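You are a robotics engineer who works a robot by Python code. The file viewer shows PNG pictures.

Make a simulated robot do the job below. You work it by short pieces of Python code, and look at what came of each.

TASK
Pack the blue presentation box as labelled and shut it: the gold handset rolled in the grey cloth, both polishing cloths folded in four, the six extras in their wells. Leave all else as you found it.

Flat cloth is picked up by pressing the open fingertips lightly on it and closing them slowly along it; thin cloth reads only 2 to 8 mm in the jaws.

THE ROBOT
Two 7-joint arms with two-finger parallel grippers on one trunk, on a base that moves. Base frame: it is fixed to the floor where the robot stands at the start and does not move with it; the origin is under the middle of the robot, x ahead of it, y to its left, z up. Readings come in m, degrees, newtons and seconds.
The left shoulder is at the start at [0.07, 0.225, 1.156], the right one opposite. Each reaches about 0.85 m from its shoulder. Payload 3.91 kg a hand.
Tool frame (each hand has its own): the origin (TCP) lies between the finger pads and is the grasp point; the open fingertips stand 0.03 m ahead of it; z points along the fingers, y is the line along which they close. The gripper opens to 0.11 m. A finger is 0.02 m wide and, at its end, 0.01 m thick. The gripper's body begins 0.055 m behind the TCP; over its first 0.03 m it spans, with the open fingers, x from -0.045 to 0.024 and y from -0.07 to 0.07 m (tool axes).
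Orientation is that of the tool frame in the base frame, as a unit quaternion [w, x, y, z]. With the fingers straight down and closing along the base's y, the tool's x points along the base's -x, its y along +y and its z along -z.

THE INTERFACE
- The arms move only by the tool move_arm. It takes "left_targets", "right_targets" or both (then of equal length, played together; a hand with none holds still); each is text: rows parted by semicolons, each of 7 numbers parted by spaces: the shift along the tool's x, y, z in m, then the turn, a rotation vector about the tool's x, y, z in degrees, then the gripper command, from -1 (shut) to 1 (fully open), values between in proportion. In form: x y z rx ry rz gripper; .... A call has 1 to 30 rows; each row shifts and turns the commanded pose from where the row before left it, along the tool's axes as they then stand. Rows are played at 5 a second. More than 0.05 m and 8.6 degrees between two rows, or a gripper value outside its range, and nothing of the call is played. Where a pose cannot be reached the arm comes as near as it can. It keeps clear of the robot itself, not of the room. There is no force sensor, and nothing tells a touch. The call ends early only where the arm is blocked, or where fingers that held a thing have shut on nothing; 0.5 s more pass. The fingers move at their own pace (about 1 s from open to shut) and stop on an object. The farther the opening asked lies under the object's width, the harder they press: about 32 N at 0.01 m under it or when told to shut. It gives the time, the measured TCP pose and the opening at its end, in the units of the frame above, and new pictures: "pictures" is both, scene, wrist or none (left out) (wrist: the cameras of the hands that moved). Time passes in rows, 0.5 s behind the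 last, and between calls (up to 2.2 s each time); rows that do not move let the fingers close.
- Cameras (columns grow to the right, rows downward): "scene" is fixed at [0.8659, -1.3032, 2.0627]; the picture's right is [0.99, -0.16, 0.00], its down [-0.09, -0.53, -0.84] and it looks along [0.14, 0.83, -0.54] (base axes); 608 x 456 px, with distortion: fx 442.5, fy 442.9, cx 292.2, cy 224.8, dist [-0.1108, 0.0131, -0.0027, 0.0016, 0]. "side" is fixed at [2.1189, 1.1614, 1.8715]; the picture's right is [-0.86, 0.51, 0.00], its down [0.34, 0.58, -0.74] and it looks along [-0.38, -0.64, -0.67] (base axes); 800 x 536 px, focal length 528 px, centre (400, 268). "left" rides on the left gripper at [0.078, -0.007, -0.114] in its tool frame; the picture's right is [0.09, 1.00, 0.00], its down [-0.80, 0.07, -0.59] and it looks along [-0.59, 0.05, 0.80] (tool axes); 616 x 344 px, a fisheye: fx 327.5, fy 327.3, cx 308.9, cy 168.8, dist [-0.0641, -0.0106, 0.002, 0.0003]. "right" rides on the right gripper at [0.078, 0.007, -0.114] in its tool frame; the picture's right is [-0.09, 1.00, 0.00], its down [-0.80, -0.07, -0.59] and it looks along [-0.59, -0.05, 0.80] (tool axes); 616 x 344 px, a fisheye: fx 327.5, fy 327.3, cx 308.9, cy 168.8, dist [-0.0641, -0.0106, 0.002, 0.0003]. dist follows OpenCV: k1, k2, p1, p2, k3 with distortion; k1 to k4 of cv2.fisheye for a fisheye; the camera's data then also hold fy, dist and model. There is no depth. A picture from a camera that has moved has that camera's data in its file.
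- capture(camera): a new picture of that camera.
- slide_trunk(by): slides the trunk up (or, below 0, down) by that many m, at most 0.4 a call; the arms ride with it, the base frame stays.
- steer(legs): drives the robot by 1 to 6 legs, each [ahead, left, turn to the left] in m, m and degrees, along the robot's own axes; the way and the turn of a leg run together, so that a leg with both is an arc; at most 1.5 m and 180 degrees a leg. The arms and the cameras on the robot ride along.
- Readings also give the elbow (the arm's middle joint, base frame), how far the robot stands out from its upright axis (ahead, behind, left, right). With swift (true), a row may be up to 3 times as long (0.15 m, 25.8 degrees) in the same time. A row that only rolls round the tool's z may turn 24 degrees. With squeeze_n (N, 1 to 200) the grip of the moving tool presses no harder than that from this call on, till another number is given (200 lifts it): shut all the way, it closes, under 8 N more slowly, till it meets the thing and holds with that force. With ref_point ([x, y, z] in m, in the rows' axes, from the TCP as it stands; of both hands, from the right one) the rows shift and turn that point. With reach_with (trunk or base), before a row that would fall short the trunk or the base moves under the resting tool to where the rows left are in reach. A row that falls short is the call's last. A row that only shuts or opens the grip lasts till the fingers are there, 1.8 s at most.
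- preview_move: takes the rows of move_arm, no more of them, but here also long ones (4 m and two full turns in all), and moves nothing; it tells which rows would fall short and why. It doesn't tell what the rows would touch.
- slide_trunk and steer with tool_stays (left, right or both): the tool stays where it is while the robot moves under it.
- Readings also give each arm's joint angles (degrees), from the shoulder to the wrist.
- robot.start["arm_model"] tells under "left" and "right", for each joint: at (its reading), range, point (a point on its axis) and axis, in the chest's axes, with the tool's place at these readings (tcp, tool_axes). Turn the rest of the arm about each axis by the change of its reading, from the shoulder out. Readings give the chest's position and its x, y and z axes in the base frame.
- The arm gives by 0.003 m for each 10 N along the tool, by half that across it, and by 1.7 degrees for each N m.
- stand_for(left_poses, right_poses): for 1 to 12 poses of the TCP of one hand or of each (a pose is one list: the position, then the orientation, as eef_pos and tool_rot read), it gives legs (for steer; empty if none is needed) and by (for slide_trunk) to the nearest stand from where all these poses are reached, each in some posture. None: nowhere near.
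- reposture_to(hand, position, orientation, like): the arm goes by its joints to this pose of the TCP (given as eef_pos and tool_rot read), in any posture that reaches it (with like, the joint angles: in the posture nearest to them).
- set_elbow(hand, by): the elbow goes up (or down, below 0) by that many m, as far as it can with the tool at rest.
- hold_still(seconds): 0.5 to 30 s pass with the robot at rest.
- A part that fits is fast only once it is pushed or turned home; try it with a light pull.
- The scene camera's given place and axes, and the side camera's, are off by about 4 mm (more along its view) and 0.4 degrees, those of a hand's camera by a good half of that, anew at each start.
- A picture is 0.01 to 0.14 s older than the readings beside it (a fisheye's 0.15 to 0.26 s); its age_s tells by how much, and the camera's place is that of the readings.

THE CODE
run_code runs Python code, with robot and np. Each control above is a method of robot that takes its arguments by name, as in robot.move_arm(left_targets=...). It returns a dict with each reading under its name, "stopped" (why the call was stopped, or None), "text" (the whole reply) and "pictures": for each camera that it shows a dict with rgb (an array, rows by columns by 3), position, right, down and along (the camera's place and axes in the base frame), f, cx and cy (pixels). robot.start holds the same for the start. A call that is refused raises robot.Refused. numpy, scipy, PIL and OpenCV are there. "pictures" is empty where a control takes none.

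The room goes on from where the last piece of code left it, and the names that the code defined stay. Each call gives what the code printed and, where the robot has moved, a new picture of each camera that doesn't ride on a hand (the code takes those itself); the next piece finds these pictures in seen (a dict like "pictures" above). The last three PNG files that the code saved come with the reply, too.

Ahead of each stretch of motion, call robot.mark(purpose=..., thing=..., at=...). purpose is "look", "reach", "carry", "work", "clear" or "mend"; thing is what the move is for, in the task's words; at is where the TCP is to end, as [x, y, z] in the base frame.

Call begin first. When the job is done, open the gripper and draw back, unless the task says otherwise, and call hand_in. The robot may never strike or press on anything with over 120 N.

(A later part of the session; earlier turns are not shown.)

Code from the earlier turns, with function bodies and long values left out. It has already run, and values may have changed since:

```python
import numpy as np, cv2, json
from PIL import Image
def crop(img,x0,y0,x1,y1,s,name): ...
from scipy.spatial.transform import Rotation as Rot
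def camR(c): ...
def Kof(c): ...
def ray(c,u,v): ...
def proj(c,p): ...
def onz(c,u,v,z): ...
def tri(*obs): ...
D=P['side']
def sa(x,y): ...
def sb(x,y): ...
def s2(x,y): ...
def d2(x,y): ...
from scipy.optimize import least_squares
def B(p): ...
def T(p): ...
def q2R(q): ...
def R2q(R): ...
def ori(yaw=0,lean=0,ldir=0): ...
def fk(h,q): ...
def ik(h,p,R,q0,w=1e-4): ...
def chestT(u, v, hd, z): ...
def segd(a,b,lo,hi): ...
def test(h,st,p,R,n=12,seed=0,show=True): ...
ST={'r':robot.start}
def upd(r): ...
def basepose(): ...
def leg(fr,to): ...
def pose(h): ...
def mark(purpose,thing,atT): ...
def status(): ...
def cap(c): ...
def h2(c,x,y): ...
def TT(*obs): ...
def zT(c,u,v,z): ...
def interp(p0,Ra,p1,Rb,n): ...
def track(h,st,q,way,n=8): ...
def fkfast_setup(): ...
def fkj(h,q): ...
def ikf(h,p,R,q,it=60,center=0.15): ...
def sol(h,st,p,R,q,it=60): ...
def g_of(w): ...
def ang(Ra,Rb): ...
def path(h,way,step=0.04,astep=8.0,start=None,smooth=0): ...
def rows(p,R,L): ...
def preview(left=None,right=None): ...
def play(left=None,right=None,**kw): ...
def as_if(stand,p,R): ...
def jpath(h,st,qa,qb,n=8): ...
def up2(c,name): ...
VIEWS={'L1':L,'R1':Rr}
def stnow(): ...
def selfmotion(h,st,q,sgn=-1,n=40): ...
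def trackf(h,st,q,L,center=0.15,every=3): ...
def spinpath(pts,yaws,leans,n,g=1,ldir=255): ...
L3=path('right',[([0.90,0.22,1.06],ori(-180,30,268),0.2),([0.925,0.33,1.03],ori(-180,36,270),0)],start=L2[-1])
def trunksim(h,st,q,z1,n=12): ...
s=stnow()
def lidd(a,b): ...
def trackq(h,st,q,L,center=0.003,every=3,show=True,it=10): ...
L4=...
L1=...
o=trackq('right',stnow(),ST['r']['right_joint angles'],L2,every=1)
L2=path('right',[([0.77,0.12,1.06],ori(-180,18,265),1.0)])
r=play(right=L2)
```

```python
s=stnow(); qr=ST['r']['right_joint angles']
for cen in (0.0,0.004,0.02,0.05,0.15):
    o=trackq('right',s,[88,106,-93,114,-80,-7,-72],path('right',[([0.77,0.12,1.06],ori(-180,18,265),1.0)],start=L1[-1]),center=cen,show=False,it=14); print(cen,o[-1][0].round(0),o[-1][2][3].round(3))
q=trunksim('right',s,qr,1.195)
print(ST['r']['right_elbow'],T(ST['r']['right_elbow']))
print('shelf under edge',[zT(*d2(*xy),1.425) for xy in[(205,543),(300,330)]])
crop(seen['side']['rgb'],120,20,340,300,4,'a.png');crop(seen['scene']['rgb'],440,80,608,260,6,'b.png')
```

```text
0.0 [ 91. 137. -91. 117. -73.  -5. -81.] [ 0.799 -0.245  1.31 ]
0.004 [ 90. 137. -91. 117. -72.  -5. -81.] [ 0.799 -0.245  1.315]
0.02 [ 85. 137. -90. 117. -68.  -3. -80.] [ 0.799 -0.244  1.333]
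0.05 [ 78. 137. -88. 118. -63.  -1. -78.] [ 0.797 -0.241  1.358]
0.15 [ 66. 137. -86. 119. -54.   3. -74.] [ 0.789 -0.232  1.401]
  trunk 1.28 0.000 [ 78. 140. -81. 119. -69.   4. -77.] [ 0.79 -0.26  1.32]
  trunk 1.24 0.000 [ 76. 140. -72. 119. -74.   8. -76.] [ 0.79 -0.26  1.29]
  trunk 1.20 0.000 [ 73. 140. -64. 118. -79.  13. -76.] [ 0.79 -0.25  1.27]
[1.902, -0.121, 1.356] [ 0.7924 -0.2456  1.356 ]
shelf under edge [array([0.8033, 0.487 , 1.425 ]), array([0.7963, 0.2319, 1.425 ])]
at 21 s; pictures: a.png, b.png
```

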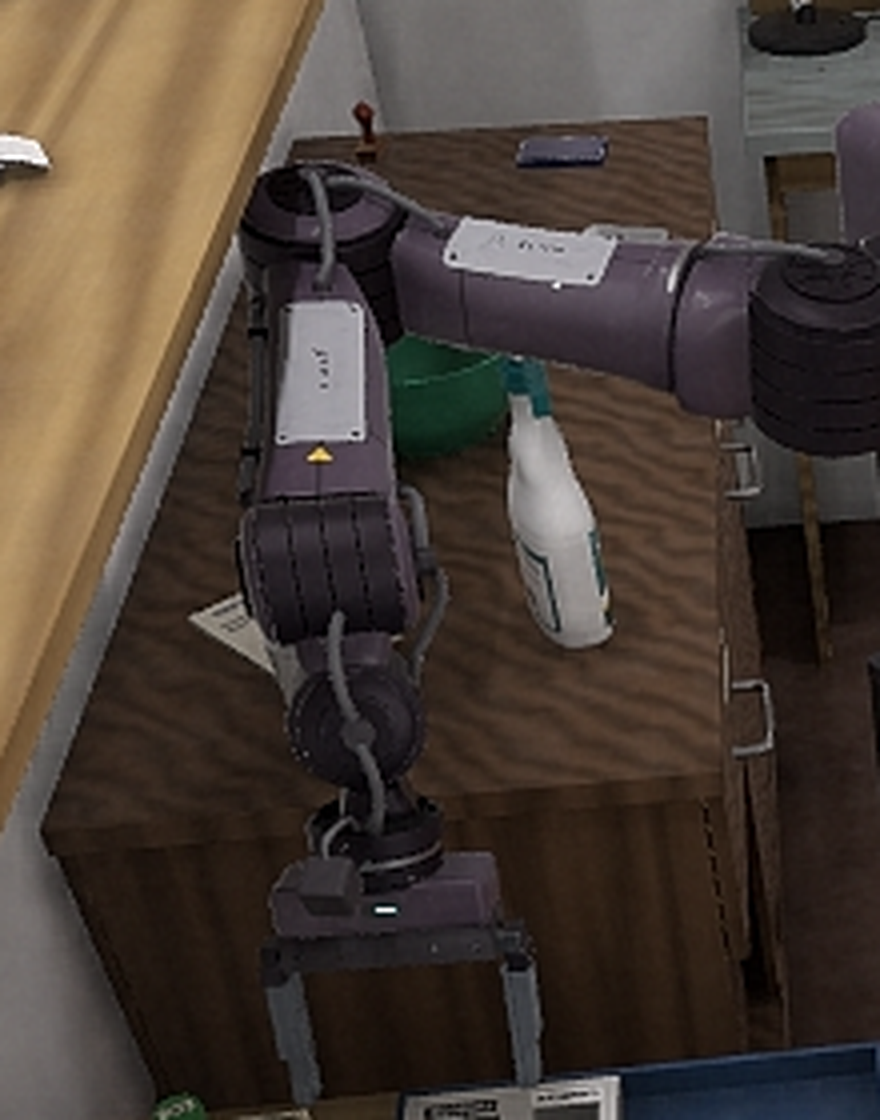

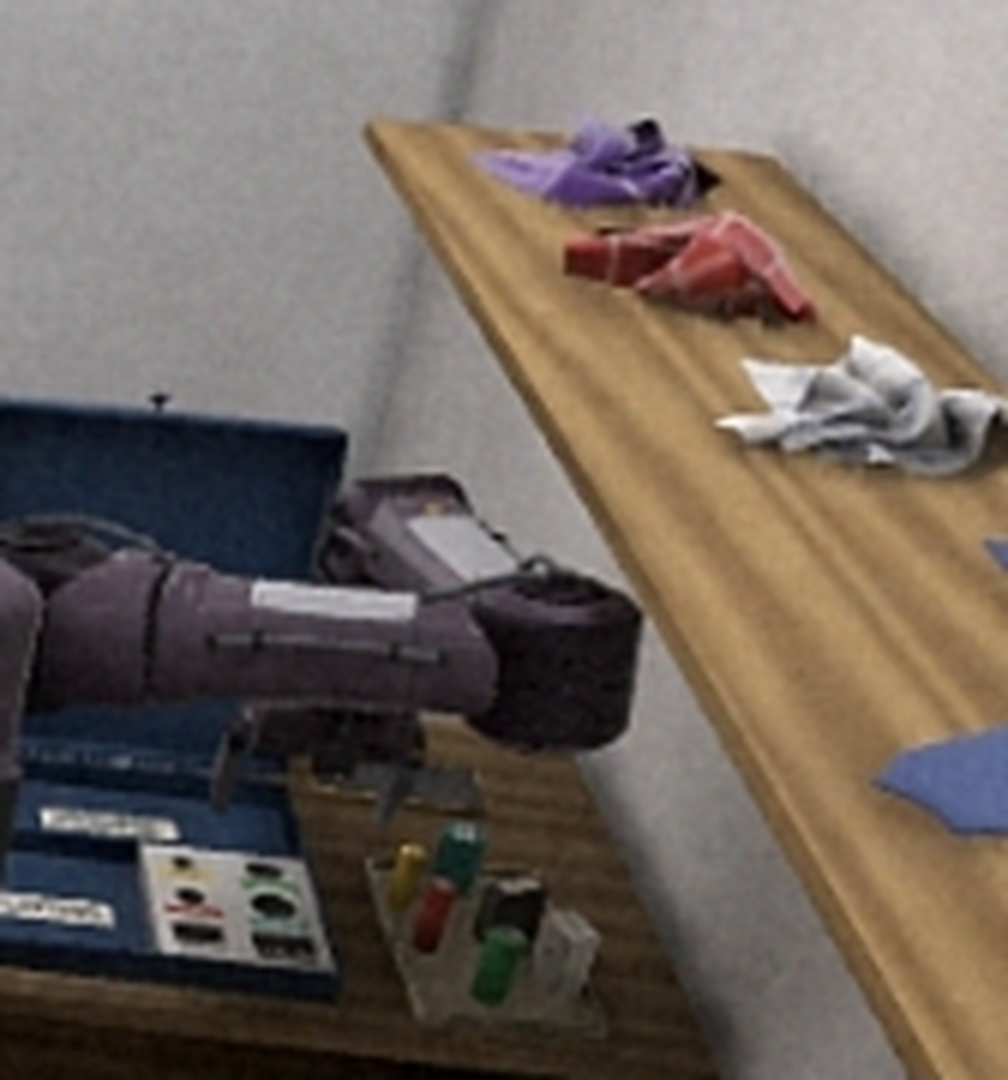

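```python
p,R=pose('right')
L3=path('right',[([0.90,0.20,1.06],ori(-180,30,268),0.6),([0.925,0.32,1.04],ori(-180,38,270),0.2)])
for z1 in (1.24,1.20,1.16):
    q=trunksim('right',s,qr,z1,4)
    o2=trackq('right',(*s[:3],z1),q,L3+L4,every=3,center=0.05,it=14)
```

```text
trunk 1.24 0.000 [ 76. 140. -73. 119. -74.   8. -76.] [ 0.79 -0.26  1.3 ]
0 [0.8  0.14 1.06] 0.000 [ 74. 138. -75. 112. -69.   8. -81.] [ 0.79 -0.24  1.3 ] shelf 0.12 lid 0.29
3 [0.9  0.2  1.06] 0.000 [ 72. 131. -80.  88. -56.  15. -94.] [ 0.8 -0.2  1.3] shelf 0.13 lid 0.26
6 [0.92 0.29 1.04] 0.000 [ 70. 116. -81.  70. -48.  17. -95.] [ 0.8  -0.13  1.28] shelf 0.14 lid 0.19
9 [0.92 0.38 1.  ] 0.000 [ 67.  97. -85.  47. -37.  22. -95.] [ 0.77 -0.04  1.25] shelf 0.18 lid 0.12
12 [0.92 0.38 0.95] 0.000 [ 60.  93. -92.  44. -26.  25. -87.] [ 0.76 -0.02  1.24] shelf 0.19 lid 0.12
15 [0.93 0.34 0.96] 0.000 [ 60.  99. -84.  53. -42.  14. -79.] [ 0.78 -0.05  1.26] shelf 0.17 lid 0.12
18 [0.93 0.33 0.98] 0.000 [ 62.  95. -72.  47. -60.  -0. -67.] [ 0.77 -0.03  1.25] shelf 0.18 lid 0.11
21 [0.94 0.32 0.98] 0.000 [ 65.  88. -66.  38. -70. -13. -53.] [ 0.75 -0.    1.24] shelf 0.19 lid 0.10
24 [0.94 0.32 0.98] 0.000 [ 73.  78. -63.  20. -75. -26. -41.] [0.72 0.04 1.23] shelf 0.20 lid 0.09
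27 [0.94 0.31 0.97] 0.000 [ 74.  76. -56.  14. -75. -33. -40.] [0.71 0.04 1.23] shelf 0.20 lid 0.09
30 [0.9  0.28 1.03] 0.042 [ 71.  89. -56.  43. -84. -28. -18.] [ 0.75 -0.01  1.24] shelf 0.14 lid 0.10
33 [0.8  0.23 1.04] 0.001 [ 36. 110. -46.  86. -84.   2.  14.] [ 0.78 -0.07  1.32] shelf 0.10 lid 0.16
36 [0.7  0.17 1.05] 0.000 [ 33. 122. -43. 113. -77.  12.  35.] [ 0.77 -0.1   1.37] shelf 0.06 lid 0.22
  trunk 1.20 0.000 [ 74. 140. -65. 118. -79.  12. -76.] [ 0.79 -0.25  1.27]
0 [0.8  0.14 1.06] 0.000 [ 71. 138. -67. 110. -73.  13. -80.] [ 0.79 -0.24  1.28] shelf 0.12 lid 0.29
3 [0.9  0.2  1.06] 0.000 [ 68. 131. -72.  87. -60.  18. -93.] [ 0.8  -0.2   1.28] shelf 0.14 lid 0.26
6 [0.92 0.29 1.04] 0.000 [ 64. 117. -72.  70. -52.  19. -95.] [ 0.8  -0.13  1.26] shelf 0.17 lid 0.19
9 [0.92 0.38 1.  ] 0.000 [ 56.  98. -68.  46. -44.  21. -99.] [ 0.77 -0.04  1.22] shelf 0.21 lid 0.12
12 [0.92 0.38 0.95] 0.000 [ 48.  96. -72.  46. -34.  24. -90.] [ 0.77 -0.03  1.21] shelf 0.21 lid 0.12
15 [0.93 0.34 0.96] 0.000 [ 46. 102. -68.  55. -46.  15. -78.] [ 0.78 -0.05  1.24] shelf 0.19 lid 0.12
18 [0.93 0.33 0.98] 0.000 [ 45.  96. -50.  47. -65.  -2. -69.] [ 0.77 -0.03  1.22] shelf 0.20 lid 0.11
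21 [0.94 0.32 0.98] 0.000 [ 52.  87. -36.  35. -77. -25. -59.] [ 0.75 -0.    1.2 ] shelf 0.20 lid 0.10
24 [0.94 0.32 0.98] 0.000 [ 65.  79. -31.  21. -78. -47. -49.] [0.72 0.03 1.19] shelf 0.21 lid 0.09
27 [0.94 0.31 0.97] 0.000 [ 67.  78. -28.  17. -77. -53. -45.] [0.72 0.03 1.19] shelf 0.22 lid 0.09
30 [0.9  0.28 1.03] 0.088 [ 64.  84. -25.  35. -84. -50. -21.] [0.74 0.01 1.2 ] shelf 0.14 lid 0.10
33 [0.8  0.23 1.04] 0.000 [ 24. 118. -37.  87. -82.  11.  15.] [ 0.76 -0.07  1.32] shelf 0.10 lid 0.16
36 [0.7  0.17 1.05] 0.000 [ 27. 129. -37. 113. -75.  20.  35.] [ 0.75 -0.11  1.37] shelf 0.07 lid 0.22
  trunk 1.16 0.000 [ 71. 140. -57. 115. -84.  17. -76.] [ 0.79 -0.25  1.24]
0 [0.8  0.14 1.06] 0.000 [ 67. 139. -59. 108. -77.  17. -80.] [ 0.79 -0.24  1.25] shelf 0.12 lid 0.29
3 [0.9  0.2  1.06] 0.000 [ 62. 132. -65.  85. -63.  21. -93.] [ 0.79 -0.2   1.26] shelf 0.14 lid 0.26
6 [0.92 0.29 1.04] 0.000 [ 56. 119. -63.  68. -55.  22. -94.] [ 0.79 -0.13  1.24] shelf 0.17 lid 0.19
9 [0.92 0.38 1.  ] 0.000 [ 40. 100. -50.  46. -49.  22. -99.] [ 0.77 -0.04  1.2 ] shelf 0.23 lid 0.12
12 [0.92 0.38 0.95] 0.000 [ 41.  99. -60.  47. -41.  23. -94.] [ 0.77 -0.04  1.19] shelf 0.24 lid 0.12
15 [0.93 0.34 0.96] 0.000 [ 40. 104. -57.  55. -51.  15. -80.] [ 0.78 -0.05  1.21] shelf 0.21 lid 0.12
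18 [0.93 0.33 0.98] 0.000 [ 28.  98. -28.  45. -70.  -3. -71.] [ 0.76 -0.03  1.19] shelf 0.20 lid 0.11
21 [0.94 0.32 0.98] 0.000 [-20. 100.  14.  37. -75.  -2. -49.] [0.74 0.   1.21] shelf 0.20 lid 0.10
24 [0.94 0.32 0.98] 0.000 [-45. 110.  13.  29. -74.  18. -21.] [0.7  0.04 1.22] shelf 0.21 lid 0.09
27 [0.94 0.31 0.97] 0.000 [-46. 113.   2.  31. -70.  29.  -9.] [0.7  0.05 1.23] shelf 0.21 lid 0.08
30 [0.9  0.28 1.03] 0.000 [-11. 113. -12.  49. -82.  15.  -9.] [ 0.73 -0.    1.27] shelf 0.15 lid 0.11
33 [0.8  0.23 1.04] 0.000 [ 17. 124. -33.  86. -80.  19.  14.] [ 0.74 -0.08  1.32] shelf 0.12 lid 0.16
36 [0.7  0.17 1.05] 0.000 [ 24. 135. -33. 111. -76.  27.  33.] [ 0.73 -0.13  1.35] shelf 0.09 lid 0.22
at 21 s; pictures: none, as the robot has not moved
```

```python
r=upd(robot.slide_trunk(by=-0.15,tool_stays='both')); status()
L3=path('right',[([0.90,0.20,1.06],ori(-180,30,268),0.8),([0.925,0.32,1.04],ori(-180,38,270),0.4)],smooth=1)
pv=preview(right=L3)
if 'every row' in pv['text']:
    r=play(right=L3[:4]); VIEWS['R4']=cap('right'); up2(VIEWS['R4'],'a.png')
    r=play(right=L3[4:]); VIEWS['R5']=cap('right'); up2(VIEWS['R5'],'b.png')
```

```text
t 23.3 base [  0.344  -0.348 120.   ] chest z 1.1654
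left [-0.1326 -0.1194  1.1649] z [ 0.  0. -1.] x [ 0.51 -0.86  0.  ] w 0.11 q [-14.2, 145.4, 30.5, 100.3, -82.6, 52.9, 127.0] elb [-0.06 -0.41  1.41]
right [0.7702 0.1195 1.0606] z [ 0.028  0.311 -0.95 ] x [-0.    0.95  0.31] w 0.11 q [71.7, 139.7, -57.6, 115.8, -83.9, 16.1, -75.9] elb [ 0.79 -0.24  1.24]
every row is in reach
right at [0.8936 0.2027 1.0574] err [ 0.0001  0.0002 -0.0014] 0.4deg w 0.0987 q [ 63 134 -67  88 -62  21 -92] elb [ 0.79 -0.2   1.26]
right at [0.9249 0.321  1.0405] err [-0.0001  0.001   0.0005] 0.3deg w 0.0764 q [ 58 114 -64  62 -54  22 -97] elb [ 0.79 -0.11  1.23]
at 27 s; pictures: scene, side, a.png, b.png
```

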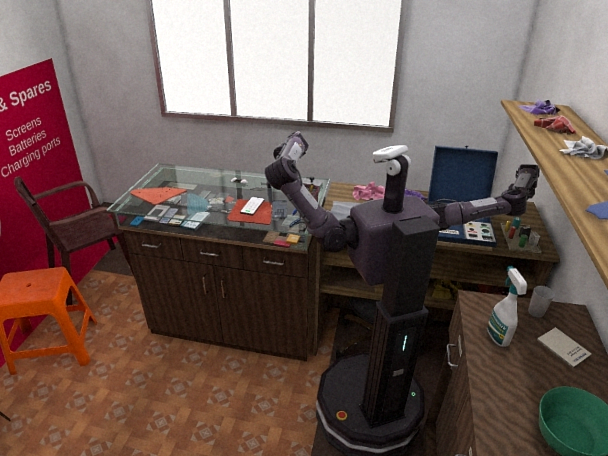

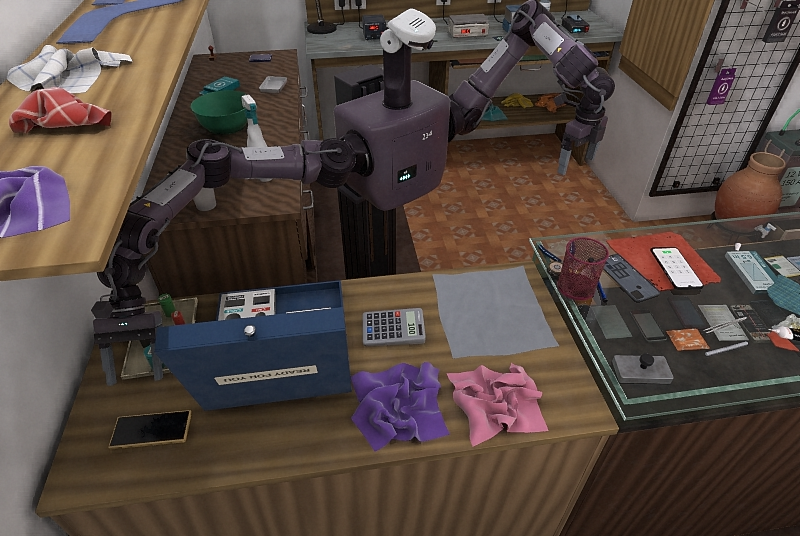

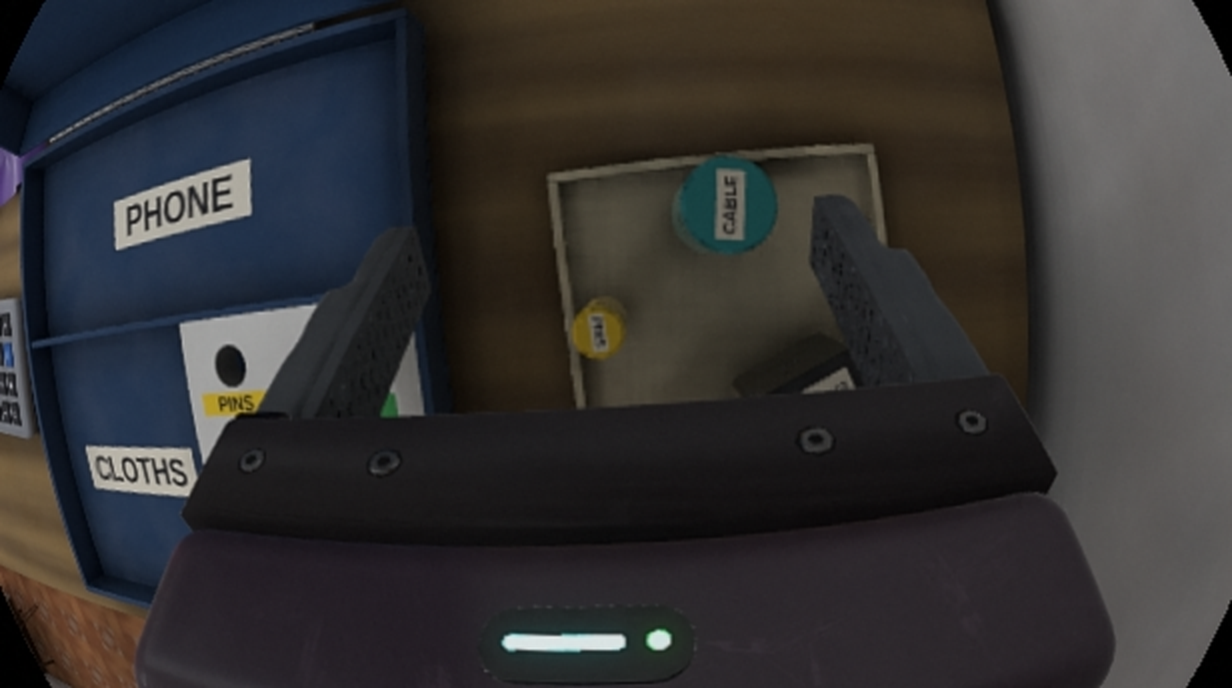

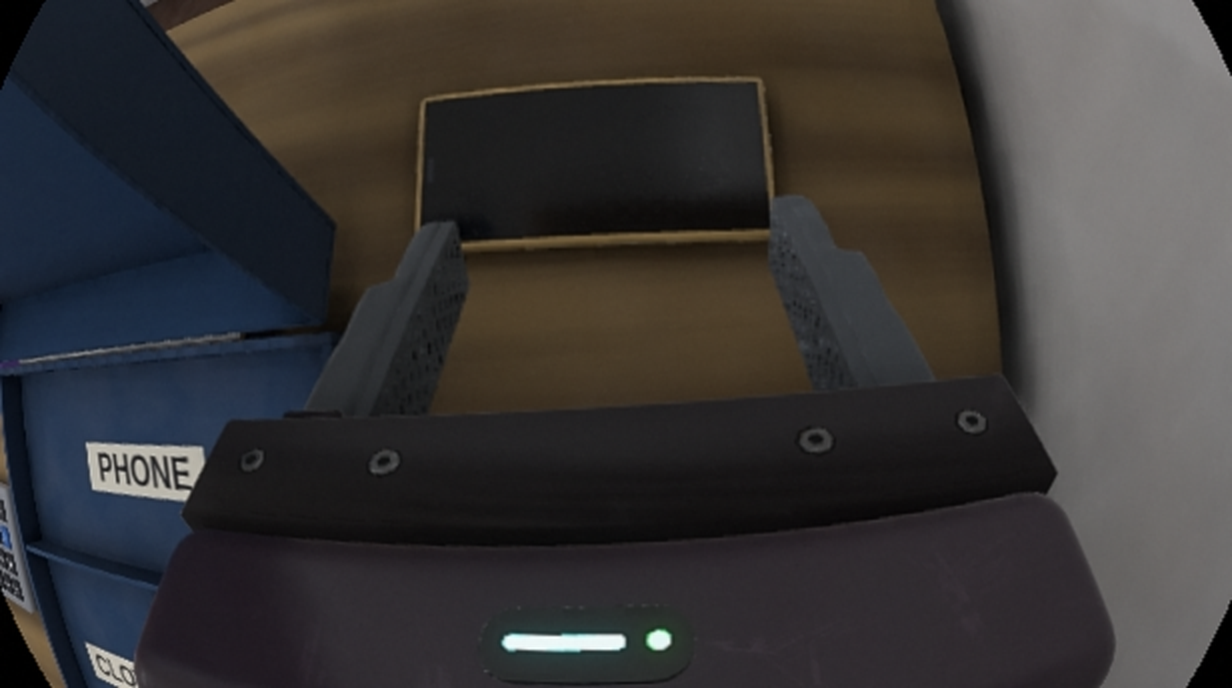

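```python
def sub(c,x,y,win=2):
    g=cv2.cvtColor(c['rgb'],cv2.COLOR_RGB2GRAY).astype(np.float32)
    p=np.array([[[(x+.5)/2-.5,(y+.5)/2-.5]]],np.float32); q=cv2.cornerSubPix(g,p.copy(),(win,win),(-1,-1),(3,30,0.01))
    return q[0,0] if np.linalg.norm(q-p)<1.3 else p[0,0]
OBS={
'R1':{'clTL':(84,230),'clBL':(83,193),'clBR':(5,159),'clTR':(6,193),'gfr':(498,208)},
'R2':{'phBL':(602,12),'phTR':(906,37),'phBR':(886,102),'clTR':(640,326),'clBR':(625,385),'piTL':(762,297),'piBL':(754,324),'piBR':(853,345),'blTL':(770,200),'boxBR':(1116,48),'trBL':(1103,228),'trBR':(1209,291)},
'R3':{'clTL':(176,246),'clTR':(354,214),'clBL':(184,300),'piTL':(403,127),'piBL':(406,153),'piBR':(515,139),'blTL':(375,47)},
'R4':{'phTL':(113,202),'phTR':(250,159),'phBR':(252,213),'phBL':(116,250),'clTL':(87,446),'clTR':(191,447),'clBL':(96,486),'piTL':(203,394),'piBL':(205,416),'blTL':(181,324),'trBL':(548,174),'trBR':(874,144),'boxBR':(404,10)},
'R5':{'phTL':(86,443),'phTR':(204,446),'phBL':(92,484),'boxBR':(331,334)}}
CORR={'right':np.zeros(6),'left':np.zeros(6),'side':np.zeros(6),'scene':np.zeros(6)}
def adj(c,x):
    R=camR(c); R2=Rot.from_rotvec(x[3:]).as_matrix()@R; d=dict(c)
    d['position']=np.array(c['position'])+R.T@x[:3]; d['right'],d['down'],d['along']=R2; return d
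obs=[(v,k,sub(VIEWS[v],*xy)) for v in OBS for k,xy in OBS[v].items() if k!='gfr']
names=sorted({k for _,k,_ in obs})
X0=np.array([tri(*[(VIEWS[v],*uv) for v,k,uv in obs if k==n])[0] for n in names])
def res(x):
    X=x[6:].reshape(-1,3); C={v:adj(VIEWS[v],x[:6]) for v in OBS}
    r=[(proj(C[v],X[names.index(k)])[0]-uv)/0.5 for v,k,uv in obs]
    return np.r_[np.concatenate(r),x[:3]/0.0025,x[3:6]/np.radians(0.25)]
sl=least_squares(res,np.r_[np.zeros(6),X0.ravel()],loss='soft_l1',x_scale=0.001)
print('mount',sl.x[:3],np.degrees(sl.x[3:6]),'rms px',np.sqrt(np.mean(res(sl.x)[:-6]**2))*.5,'before',np.sqrt(np.mean(res(np.r_[np.zeros(6),X0.ravel()])[:-6]**2))*.5)
cov=np.linalg.inv(sl.jac.T@sl.jac); print('sd',np.sqrt(np.diag(cov))[:9])
for n,a,b in zip(names,X0,sl.x[6:].reshape(-1,3)): print(n,T(a),T(b))
CORR['right']=sl.x[:6].copy()
c5=adj(VIEWS['R5'],CORR['right'])
for z in (0.917,0.922):
    print([zT(*h2(c5,*xy),z) for xy in[(421,99),(763,77),(772,232),(465,243)]])
for xy,s_ in(((421,99),(318,572)),((763,77),(88,589))): print(TT(h2(c5,*xy),sb(*s_)))
crop(VIEWS['R5']['rgb'],190,20,430,160,6,'a.png');crop(D['rgb'],100,400,200,460,12,'b.png')
```

```text
mount [0.0071 0.001  0.0007] [-1.2021 -0.5023  1.0407] rms px 0.9875777925003028 before 2.418326543190469
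sd [0.0019 0.0023 0.0017 0.0052 0.0036 0.0031 0.0015 0.0013 0.0028]
blTL [0.678  0.2057 0.9437] [0.6847 0.2082 0.939 ]
boxBR [0.8094 0.3283 0.9478] [0.816  0.335  0.9441]
clBL [0.5451 0.1096 0.9251] [0.5468 0.1088 0.9152]
clBR [0.6535 0.1044 0.9248] [0.6606 0.1109 0.918 ]
clTL [0.5462 0.1376 0.9253] [0.5466 0.1374 0.9154]
clTR [0.6531 0.1366 0.9242] [0.6594 0.1388 0.9163]
phBL [0.6046 0.2539 0.926 ] [0.6102 0.2551 0.9183]
phBR [0.7157 0.2536 0.924 ] [0.7225 0.2579 0.92  ]
phTL [0.618  0.2815 0.9383] [0.6236 0.2803 0.9321]
phTR [0.715  0.2814 0.9266] [0.722  0.2862 0.921 ]
piBL [0.6876 0.16   0.9443] [0.6956 0.1619 0.9386]
piBR [0.7326 0.157  0.9413] [0.7409 0.1616 0.9364]
piTL [0.6874 0.17   0.9438] [0.6952 0.1721 0.9379]
trBL [0.8641 0.2488 0.9241] [0.8725 0.2564 0.9198]
trBR [1.0041 0.2541 0.9305] [1.0161 0.2648 0.924 ]
[array([0.844 , 0.4376, 0.917 ]), array([0.9975, 0.4359, 0.917 ]), array([0.9933, 0.3645, 0.917 ]), array([0.866 , 0.3674, 0.917 ])]
[array([0.8458, 0.4351, 0.922 ]), array([0.9964, 0.4334, 0.922 ]), array([0.9922, 0.3634, 0.922 ]), array([0.8674, 0.3663, 0.922 ])]
(array([0.845 , 0.4303, 0.9281]), [0.0036, 0.0036])
(array([0.9884, 0.4247, 0.9362]), [0.0048, 0.0048])
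at 27 s; pictures: a.png, b.png
```

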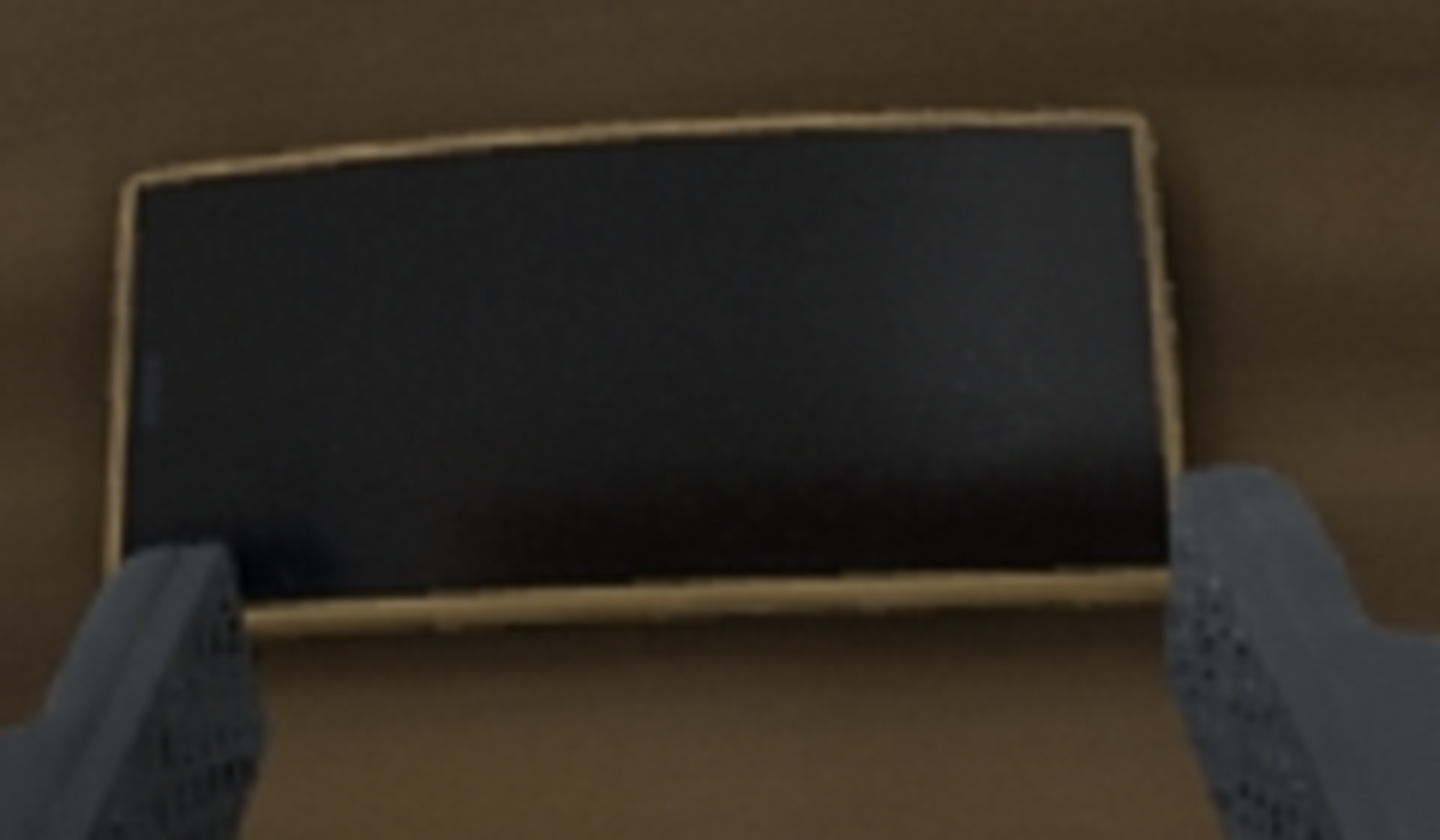

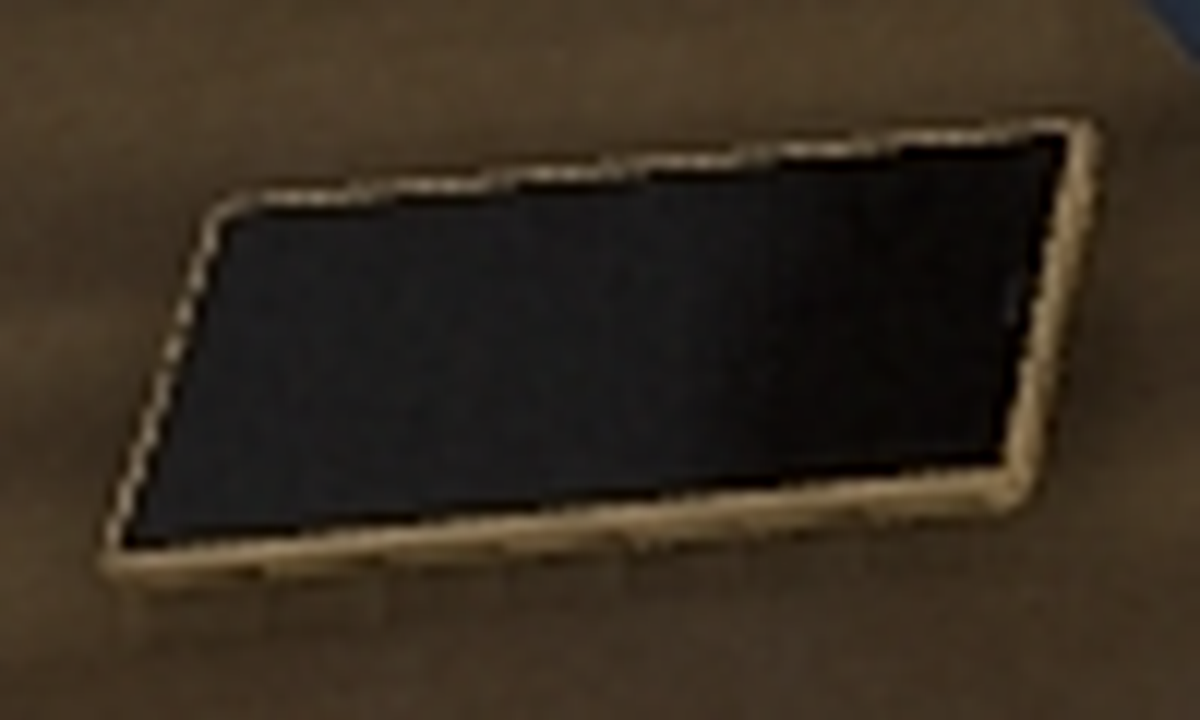

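```python
r0=res(np.r_[np.zeros(6),X0.ravel()])[:-6].reshape(-1,2)*.5; r1=res(sl.x)[:-6].reshape(-1,2)*.5
for (v,k,uv),a,b in zip(obs,r0,r1): print(v,k,uv.round(1),a.round(1),b.round(1))
for v in VIEWS: print(v,{k:x for k,x in VIEWS[v].items() if k!='rgb'})
```

```text
R1 clTL [ 41.4 115.1] [0.4 4.2] [-0.  -0.1]
R1 clBL [41.5 97. ] [0.6 4.8] [0.1 0.1]
R1 clBR [ 1.9 79.1] [1.2 0.8] [-0.3 -0.1]
R1 clTR [ 2.8 96.2] [1.1 2.2] [-0.2 -1.8]
R2 phBL [300.3   5.3] [ 1.8 -5.2] [0.  0.1]
R2 phTR [452.4  18.5] [ 2.1 -3. ] [-0.1  0.5]
R2 phBR [442.1  50.7] [ 1.7 -3.3] [-0.1  0.2]
R2 clTR [319.7 163.5] [ 4.6 -1.5] [ 0.5 -0.9]
R2 clBR [312.2 192.2] [1.9 3. ] [-0.1 -0.1]
R2 piTL [380.8 148.1] [ 3.1 -3.2] [ 0.2 -0. ]
R2 piBL [376.6 160.7] [ 3.2 -3.5] [ 0.3 -0.2]
R2 piBR [425.3 172.5] [ 1.9 -1.8] [ 0.1 -0.1]
R2 blTL [384.8 100.3] [ 3.6 -3.7] [ 0.4 -0.1]
R2 boxBR [557.8  23.8] [ 1.8 -2.4] [0.  0.4]
R2 trBL [551.2 113.8] [ 1.8 -3. ] [ 0.5 -0.6]
R2 trBR [604.9 146.3] [ 1.3 -1.9] [ 0.2 -0.1]
R3 clTL [ 87.4 123.3] [1.2 1.1] [0.2 0.3]
R3 clTR [176.3 106.5] [-1.7  1.5] [-1.2  0. ]
R3 clBL [ 91.7 149.7] [1.1 1. ] [ 0.3 -0.1]
R3 piTL [201.4  64.1] [-3.5  0.4] [-1.2 -0. ]
R3 piBL [202.8  76.2] [-3.4  0.4] [-1.5 -0. ]
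R3 piBR [256.5  69.4] [-1.2  2.6] [-0.   0.1]
R3 blTL [187.2  23.7] [-3.3  0.9] [-1.7  0.6]
R4 phTL [ 56.5 100.9] [-1.  -0.3] [0.3 0.1]
R4 phTR [124.5  79. ] [-2.2  3.3] [-0.5  0.1]
R4 phBR [124.8 107. ] [-0.1  3.1] [-0.  -0.2]
R4 phBL [ 57.6 124.6] [-1.6  2.2] [-0.3  0.3]
R4 clTL [ 42.4 222.7] [1.7 2.3] [-0.5 -0.5]
R4 clTR [ 95.  223.8] [1.4 3.9] [-0.   0.7]
R4 clBL [ 46.8 242.9] [2.  2.8] [-0.2  0.2]
R4 piTL [100.6 197.4] [1.5 2.9] [1.2 0.1]
R4 piBL [102.4 207.4] [1.4 3.1] [0.7 0.5]
R4 blTL [ 89.3 161.7] [1.4 2.9] [ 0.6 -0.1]
R4 trBL [273.1  87.4] [-0.2  4.7] [-0.   0.6]
R4 trBR [436.  72.] [-0.2  3.9] [-0.   0.1]
R4 boxBR [201.8   4.8] [-1.7  3.3] [-0.2  0.5]
R5 phTL [ 42.4 221. ] [1.  0.4] [-0.3 -0. ]
R5 phTR [100.8 223.1] [ 2.1 -0.1] [ 0.3 -4.8]
R5 phBL [ 45.8 241.8] [1.7 1.4] [ 0.2 -1.3]
R5 boxBR [165.2 166.8] [2.  0.5] [ 0.1 -5.8]
L1 {'position': array([1.1091, 0.2719, 1.2772]), 'right': array([-0.974 , -0.2268, -0.0022]), 'down': array([-0.1838,  0.7837,  0.5933]), 'along': array([-0.1329,  0.5782, -0.805 ]), 'f': 327.5, 'cx': 308.9, 'cy': 168.8, 'fy': 327.3, 'dist': array([-0.0641, -0.0106,  0.002 ,  0.0003]), 'model': 'fisheye', 'age_s': 0.226}
R1 {'position': array([1.4711, 0.1844, 1.2042]), 'right': array([-0.9988, -0.0496, -0.0043]), 'down': array([-0.0425,  0.8035,  0.5937]), 'along': array([-0.026 ,  0.5933, -0.8046]), 'f': 327.5, 'cx': 308.9, 'cy': 168.8, 'fy': 327.3, 'dist': array([-0.0641, -0.0106,  0.002 ,  0.0003]), 'model': 'fisheye', 'age_s': 0.238}
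R2 {'position': array([1.9127, 0.409 , 1.1538]), 'right': array([ 0.9902, -0.1321,  0.0445]), 'down': array([-0.137 , -0.8637,  0.4851]), 'along': array([-0.0257, -0.4864, -0.8733]), 'f': 327.5, 'cx': 308.9, 'cy': 168.8, 'fy': 327.3, 'dist': array([-0.0641, -0.0106,  0.002 ,  0.0003]), 'model': 'fisheye', 'age_s': 0.247}
R3 {'position': array([2.0389, 0.2583, 1.192 ]), 'right': array([ 0.887 , -0.4618, -0.0023]), 'down': array([-0.4382, -0.8432,  0.3114]), 'along': array([-0.1457, -0.2752, -0.9503]), 'f': 327.5, 'cx': 308.9, 'cy': 168.8, 'fy': 327.3, 'dist': array([-0.0641, -0.0106,  0.002 ,  0.0003]), 'model': 'fisheye', 'age_s': 0.254}
R4 {'position': array([2.1749, 0.2635, 1.1948]), 'right': array([ 0.8892, -0.457 , -0.0252]), 'down': array([-0.4512, -0.8844,  0.119 ]), 'along': array([-0.0767, -0.0944, -0.9926]), 'f': 327.5, 'cx': 308.9, 'cy': 168.8, 'fy': 327.3, 'dist': array([-0.0641, -0.0106,  0.002 ,  0.0003]), 'model': 'fisheye', 'age_s': 0.237}
R5 {'position': array([2.2432, 0.3411, 1.178 ]), 'right': array([ 0.8952, -0.4425, -0.053 ]), 'down': array([-0.4444, -0.8953, -0.0297]), 'along': array([-0.0343,  0.0501, -0.9982]), 'f': 327.5, 'cx': 308.9, 'cy': 168.8, 'fy': 327.3, 'dist': array([-0.0641, -0.0106,  0.002 ,  0.0003]), 'model': 'fisheye', 'age_s': 0.245}
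at 27 s; pictures: none, as the robot has not moved
```

```python
r=robot.capture(camera='right'); c=r['pictures']['right']; print(r['text'])
print({k:x for k,x in c.items() if k!='rgb'})
for xy in [(86,443),(204,446),(92,484),(421,99),(763,77),(251,460),(971,421)]: print(sub(c,*xy,3),sub(VIEWS['R5'],*xy,3))
a=cv2.cvtColor(c['rgb'],cv2.COLOR_RGB2GRAY).astype(np.float32); b=cv2.cvtColor(VIEWS['R5']['rgb'],cv2.COLOR_RGB2GRAY).astype(np.float32)
Image.fromarray(np.clip(128+3*(a-b),0,255).astype(np.uint8)).resize((1232,688)).save('a.png')
VIEWS['R5b']=c
```

```text
taken
{'position': array([2.2432, 0.3411, 1.178 ]), 'right': array([ 0.8952, -0.4425, -0.053 ]), 'down': array([-0.4444, -0.8953, -0.0297]), 'along': array([-0.0343,  0.0501, -0.9982]), 'f': 327.5, 'cx': 308.9, 'cy': 168.8, 'fy': 327.3, 'dist': array([-0.0641, -0.0106,  0.002 ,  0.0003]), 'model': 'fisheye', 'age_s': 0.245}
[ 42.277  221.0923] [ 42.2511 221.0407]
[100.8785 223.0965] [100.8508 223.086 ]
[ 45.75 241.75] [ 45.75 241.75]
[210.25  49.25] [210.25  49.25]
[381.25  38.25] [381.25  38.25]
[125.25 229.75] [125.25 229.75]
[485.25 210.25] [485.25 210.25]
at 27 s; pictures: a.png
```

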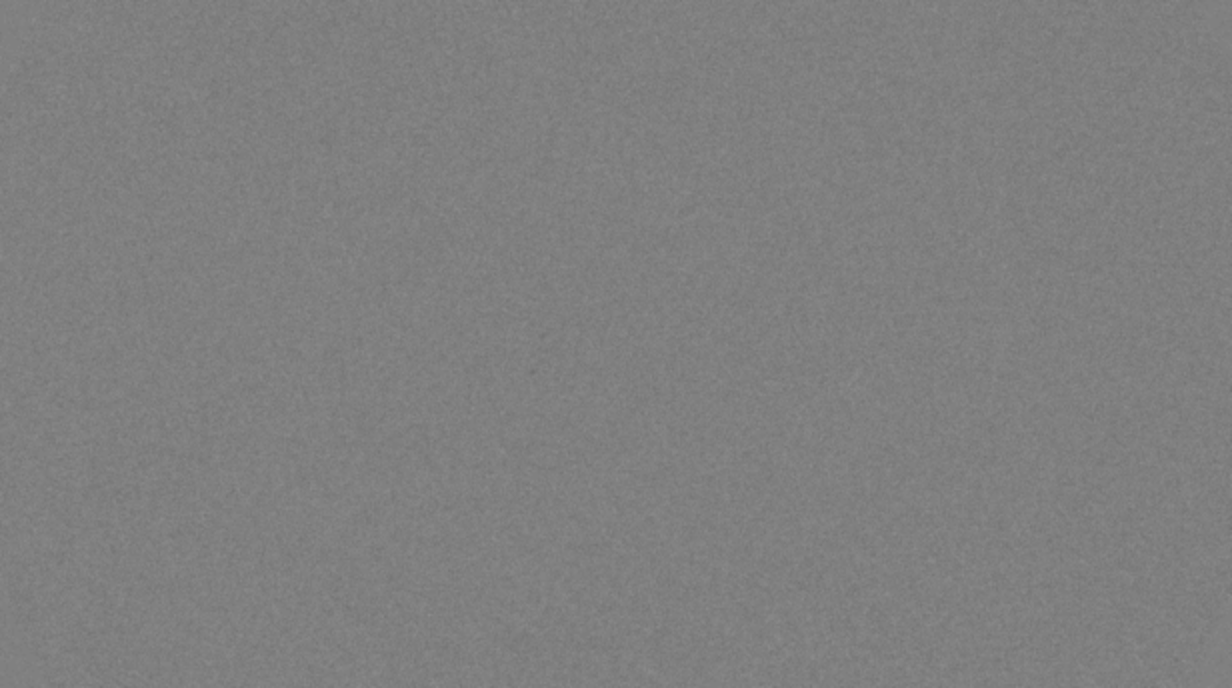

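```python
print(ST['r']['clock'],pose('right')[0])
r=upd(robot.hold_still(seconds=0.5)); print(ST['r']['clock'],pose('right')[0])
c=cap('right'); print({k:x for k,x in c.items() if k!='rgb'})
for xy in [(86,443),(204,446)]: print(sub(c,*xy,3),sub(VIEWS['R5'],*xy,3))
a=cv2.cvtColor(c['rgb'],cv2.COLOR_RGB2GRAY).astype(np.float32)
Image.fromarray(np.clip(128+3*(a-b),0,255).astype(np.uint8)).resize((1232,688)).save('a.png')
VIEWS['R5b']=c
```

```text
26.6 [0.9249 0.321  1.0405]
27.1 [0.9251 0.3209 1.0404]
{'position': array([2.2434, 0.341 , 1.1778]), 'right': array([ 0.895 , -0.4429, -0.0529]), 'down': array([-0.4448, -0.8951, -0.0295]), 'along': array([-0.0343,  0.0499, -0.9982]), 'f': 327.5, 'cx': 308.9, 'cy': 168.8, 'fy': 327.3, 'dist': array([-0.0641, -0.0106,  0.002 ,  0.0003]), 'model': 'fisheye', 'age_s': 0.253}
[ 42.6547 220.8066] [ 42.2511 221.0407]
[101.352  223.2316] [100.8508 223.086 ]
at 27 s; pictures: scene, side, a.png
```

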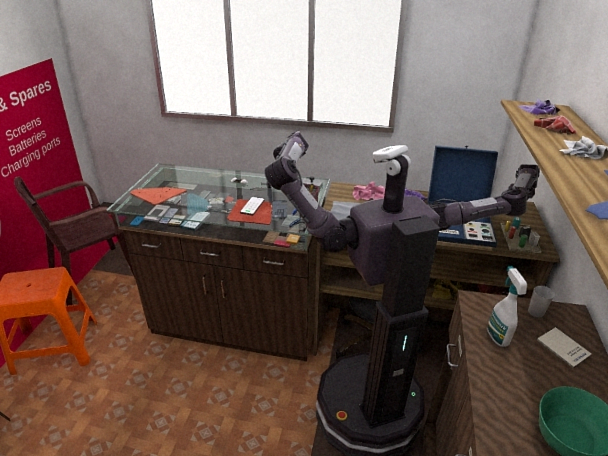

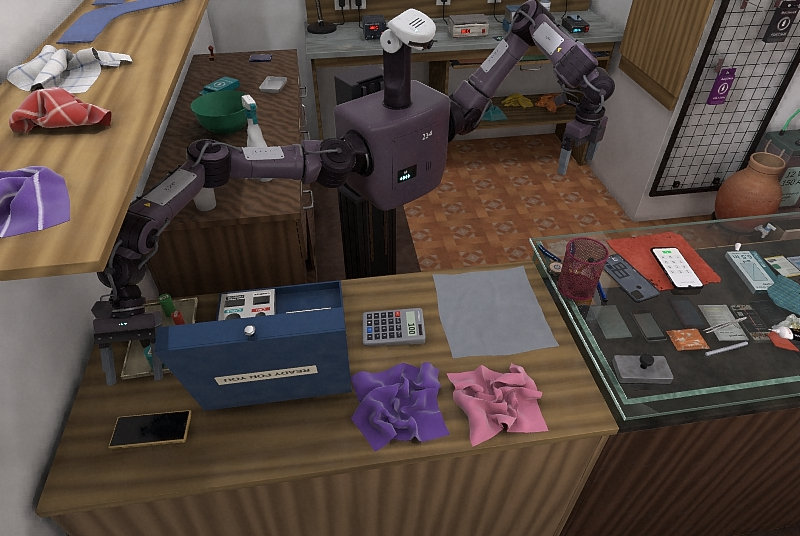

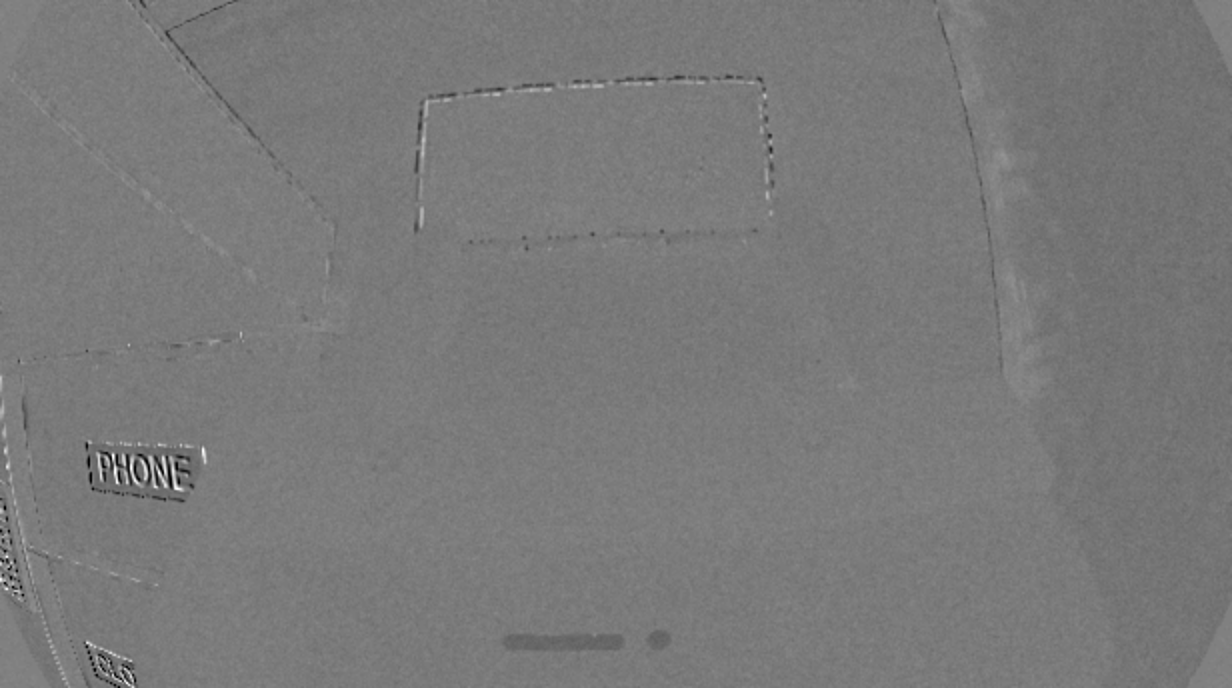

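```python
def bundle(obs,cams,planes=(),fixed={},show=True):
    """obs: (view,name,uv); cams: view->(camera dict, mount name); fixed: name->(base point, sd)"""
    names=sorted({k for _,k,_ in obs}); views=sorted({v for v,_,_ in obs}); mounts=sorted({cams[v][1] for v in views})
    hv=[v for v in views if cams[v][1] in('left','right')]
    X0=np.array([fixed[n][0] if n in fixed else tri(*[(cams[v][0],*uv) for v,k,uv in obs if k==n])[0] for n in names])
    nm,nv=6*len(mounts),6*len(hv)
    byv={v:(np.array([names.index(k) for vv,k,_ in obs if vv==v]),np.array([uv for vv,k,uv in obs if vv==v])) for v in views}
    def getc(x,v):
        m=mounts.index(cams[v][1]); d=x[6*m:6*m+6].copy()
        if v in hv: j=hv.index(v); d=d+x[nm+6*j:nm+6*j+6]
        return adj(cams[v][0],d)
    def f(x):
        X=x[nm+nv:].reshape(-1,3); r=[((proj(getc(x,v),X[byv[v][0]])-byv[v][1])/0.5).ravel() for v in views]
        for i,m in enumerate(mounts):
            sp,sr=(0.002,0.25) if m in('left','right') else (0.005,0.4); r+= [x[6*i:6*i+3]/sp,x[6*i+3:6*i+6]/np.radians(sr)]
        d=x[nm:nm+nv].reshape(-1,6); r+=[(d[:,:3]/0.001).ravel(),(d[:,3:]/np.radians(0.2)).ravel()]
        for pl in planes:
            z=X[[names.index(k) for k in pl],2]; r.append((z-z.mean())/0.0003)
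        for k,(p,sd) in fixed.items(): r.append((X[names.index(k)]-p)/sd)
        return np.concatenate(r)
    sl=least_squares(f,np.r_[np.zeros(nm+nv),X0.ravel()],loss='soft_l1',f_scale=2,x_scale=0.001); x=sl.x
    sd=np.sqrt(np.diag(np.linalg.inv(sl.jac.T@sl.jac))); X=x[nm+nv:].reshape(-1,3)
    if show:
        for i,m in enumerate(mounts): print(m,x[6*i:6*i+3],np.degrees(x[6*i+3:6*i+6]).round(2))
        for j,v in enumerate(hv): print(v,x[nm+6*j:nm+6*j+3],np.degrees(x[nm+6*j+3:nm+6*j+6]).round(2))
        for v in views:
            e=proj(getc(x,v),X[byv[v][0]])-byv[v][1]
            for i,ee in zip(byv[v][0],e):
                if np.linalg.norm(ee)>1.3: print('  big',v,names[i],ee.round(1))
        for n,p,s_ in zip(names,X,sd[nm+nv:].reshape(-1,3)): print(n,T(p),'sd z %.4f'%s_[2])
    return {m:x[6*i:6*i+6] for i,m in enumerate(mounts)},{n:T(p) for n,p in zip(names,X)},{v:getc(x,v) for v in views}
p,R=pose('right'); w=ST['r']['right_width']
Dn=seen['side']; im=Image.fromarray(Dn['rgb'][300:400,85:185]).resize((1000,1000),Image.LANCZOS)
from PIL import ImageDraw
dr=ImageDraw.Draw(im)
for sy in(-1,1):
  for sx in(-1,1):
    for dy in(0,0.01):
        u,v=proj(Dn,B(p+R@[sx*0.01,sy*(w/2+dy),0.03]))[0]; x,y=(u-85+.5)*10,(v-300+.5)*10; dr.ellipse([x-4,y-4,x+4,y+4],outline='red')
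im.save('a.png')
c=VIEWS['R5b']; im=Image.fromarray(c['rgb'][70:230,150:470]).resize((1600,800),Image.LANCZOS); dr=ImageDraw.Draw(im)
for sy in(-1,1):
  for sx in(-1,1):
    for dy in(0,0.01):
      for zz in (0.03,0):
        u,v=proj(c,B(p+R@[sx*0.01,sy*(w/2+dy),zz]))[0]; x,y=(u-150+.5)*5,(v-70+.5)*5; dr.ellipse([x-4,y-4,x+4,y+4],outline='red' if zz else 'yellow')
im.save('b.png')
crop(D['rgb'],200,270,450,360,6,'c.png')
```

```text
at 27 s; pictures: a.png, b.png, c.png
```

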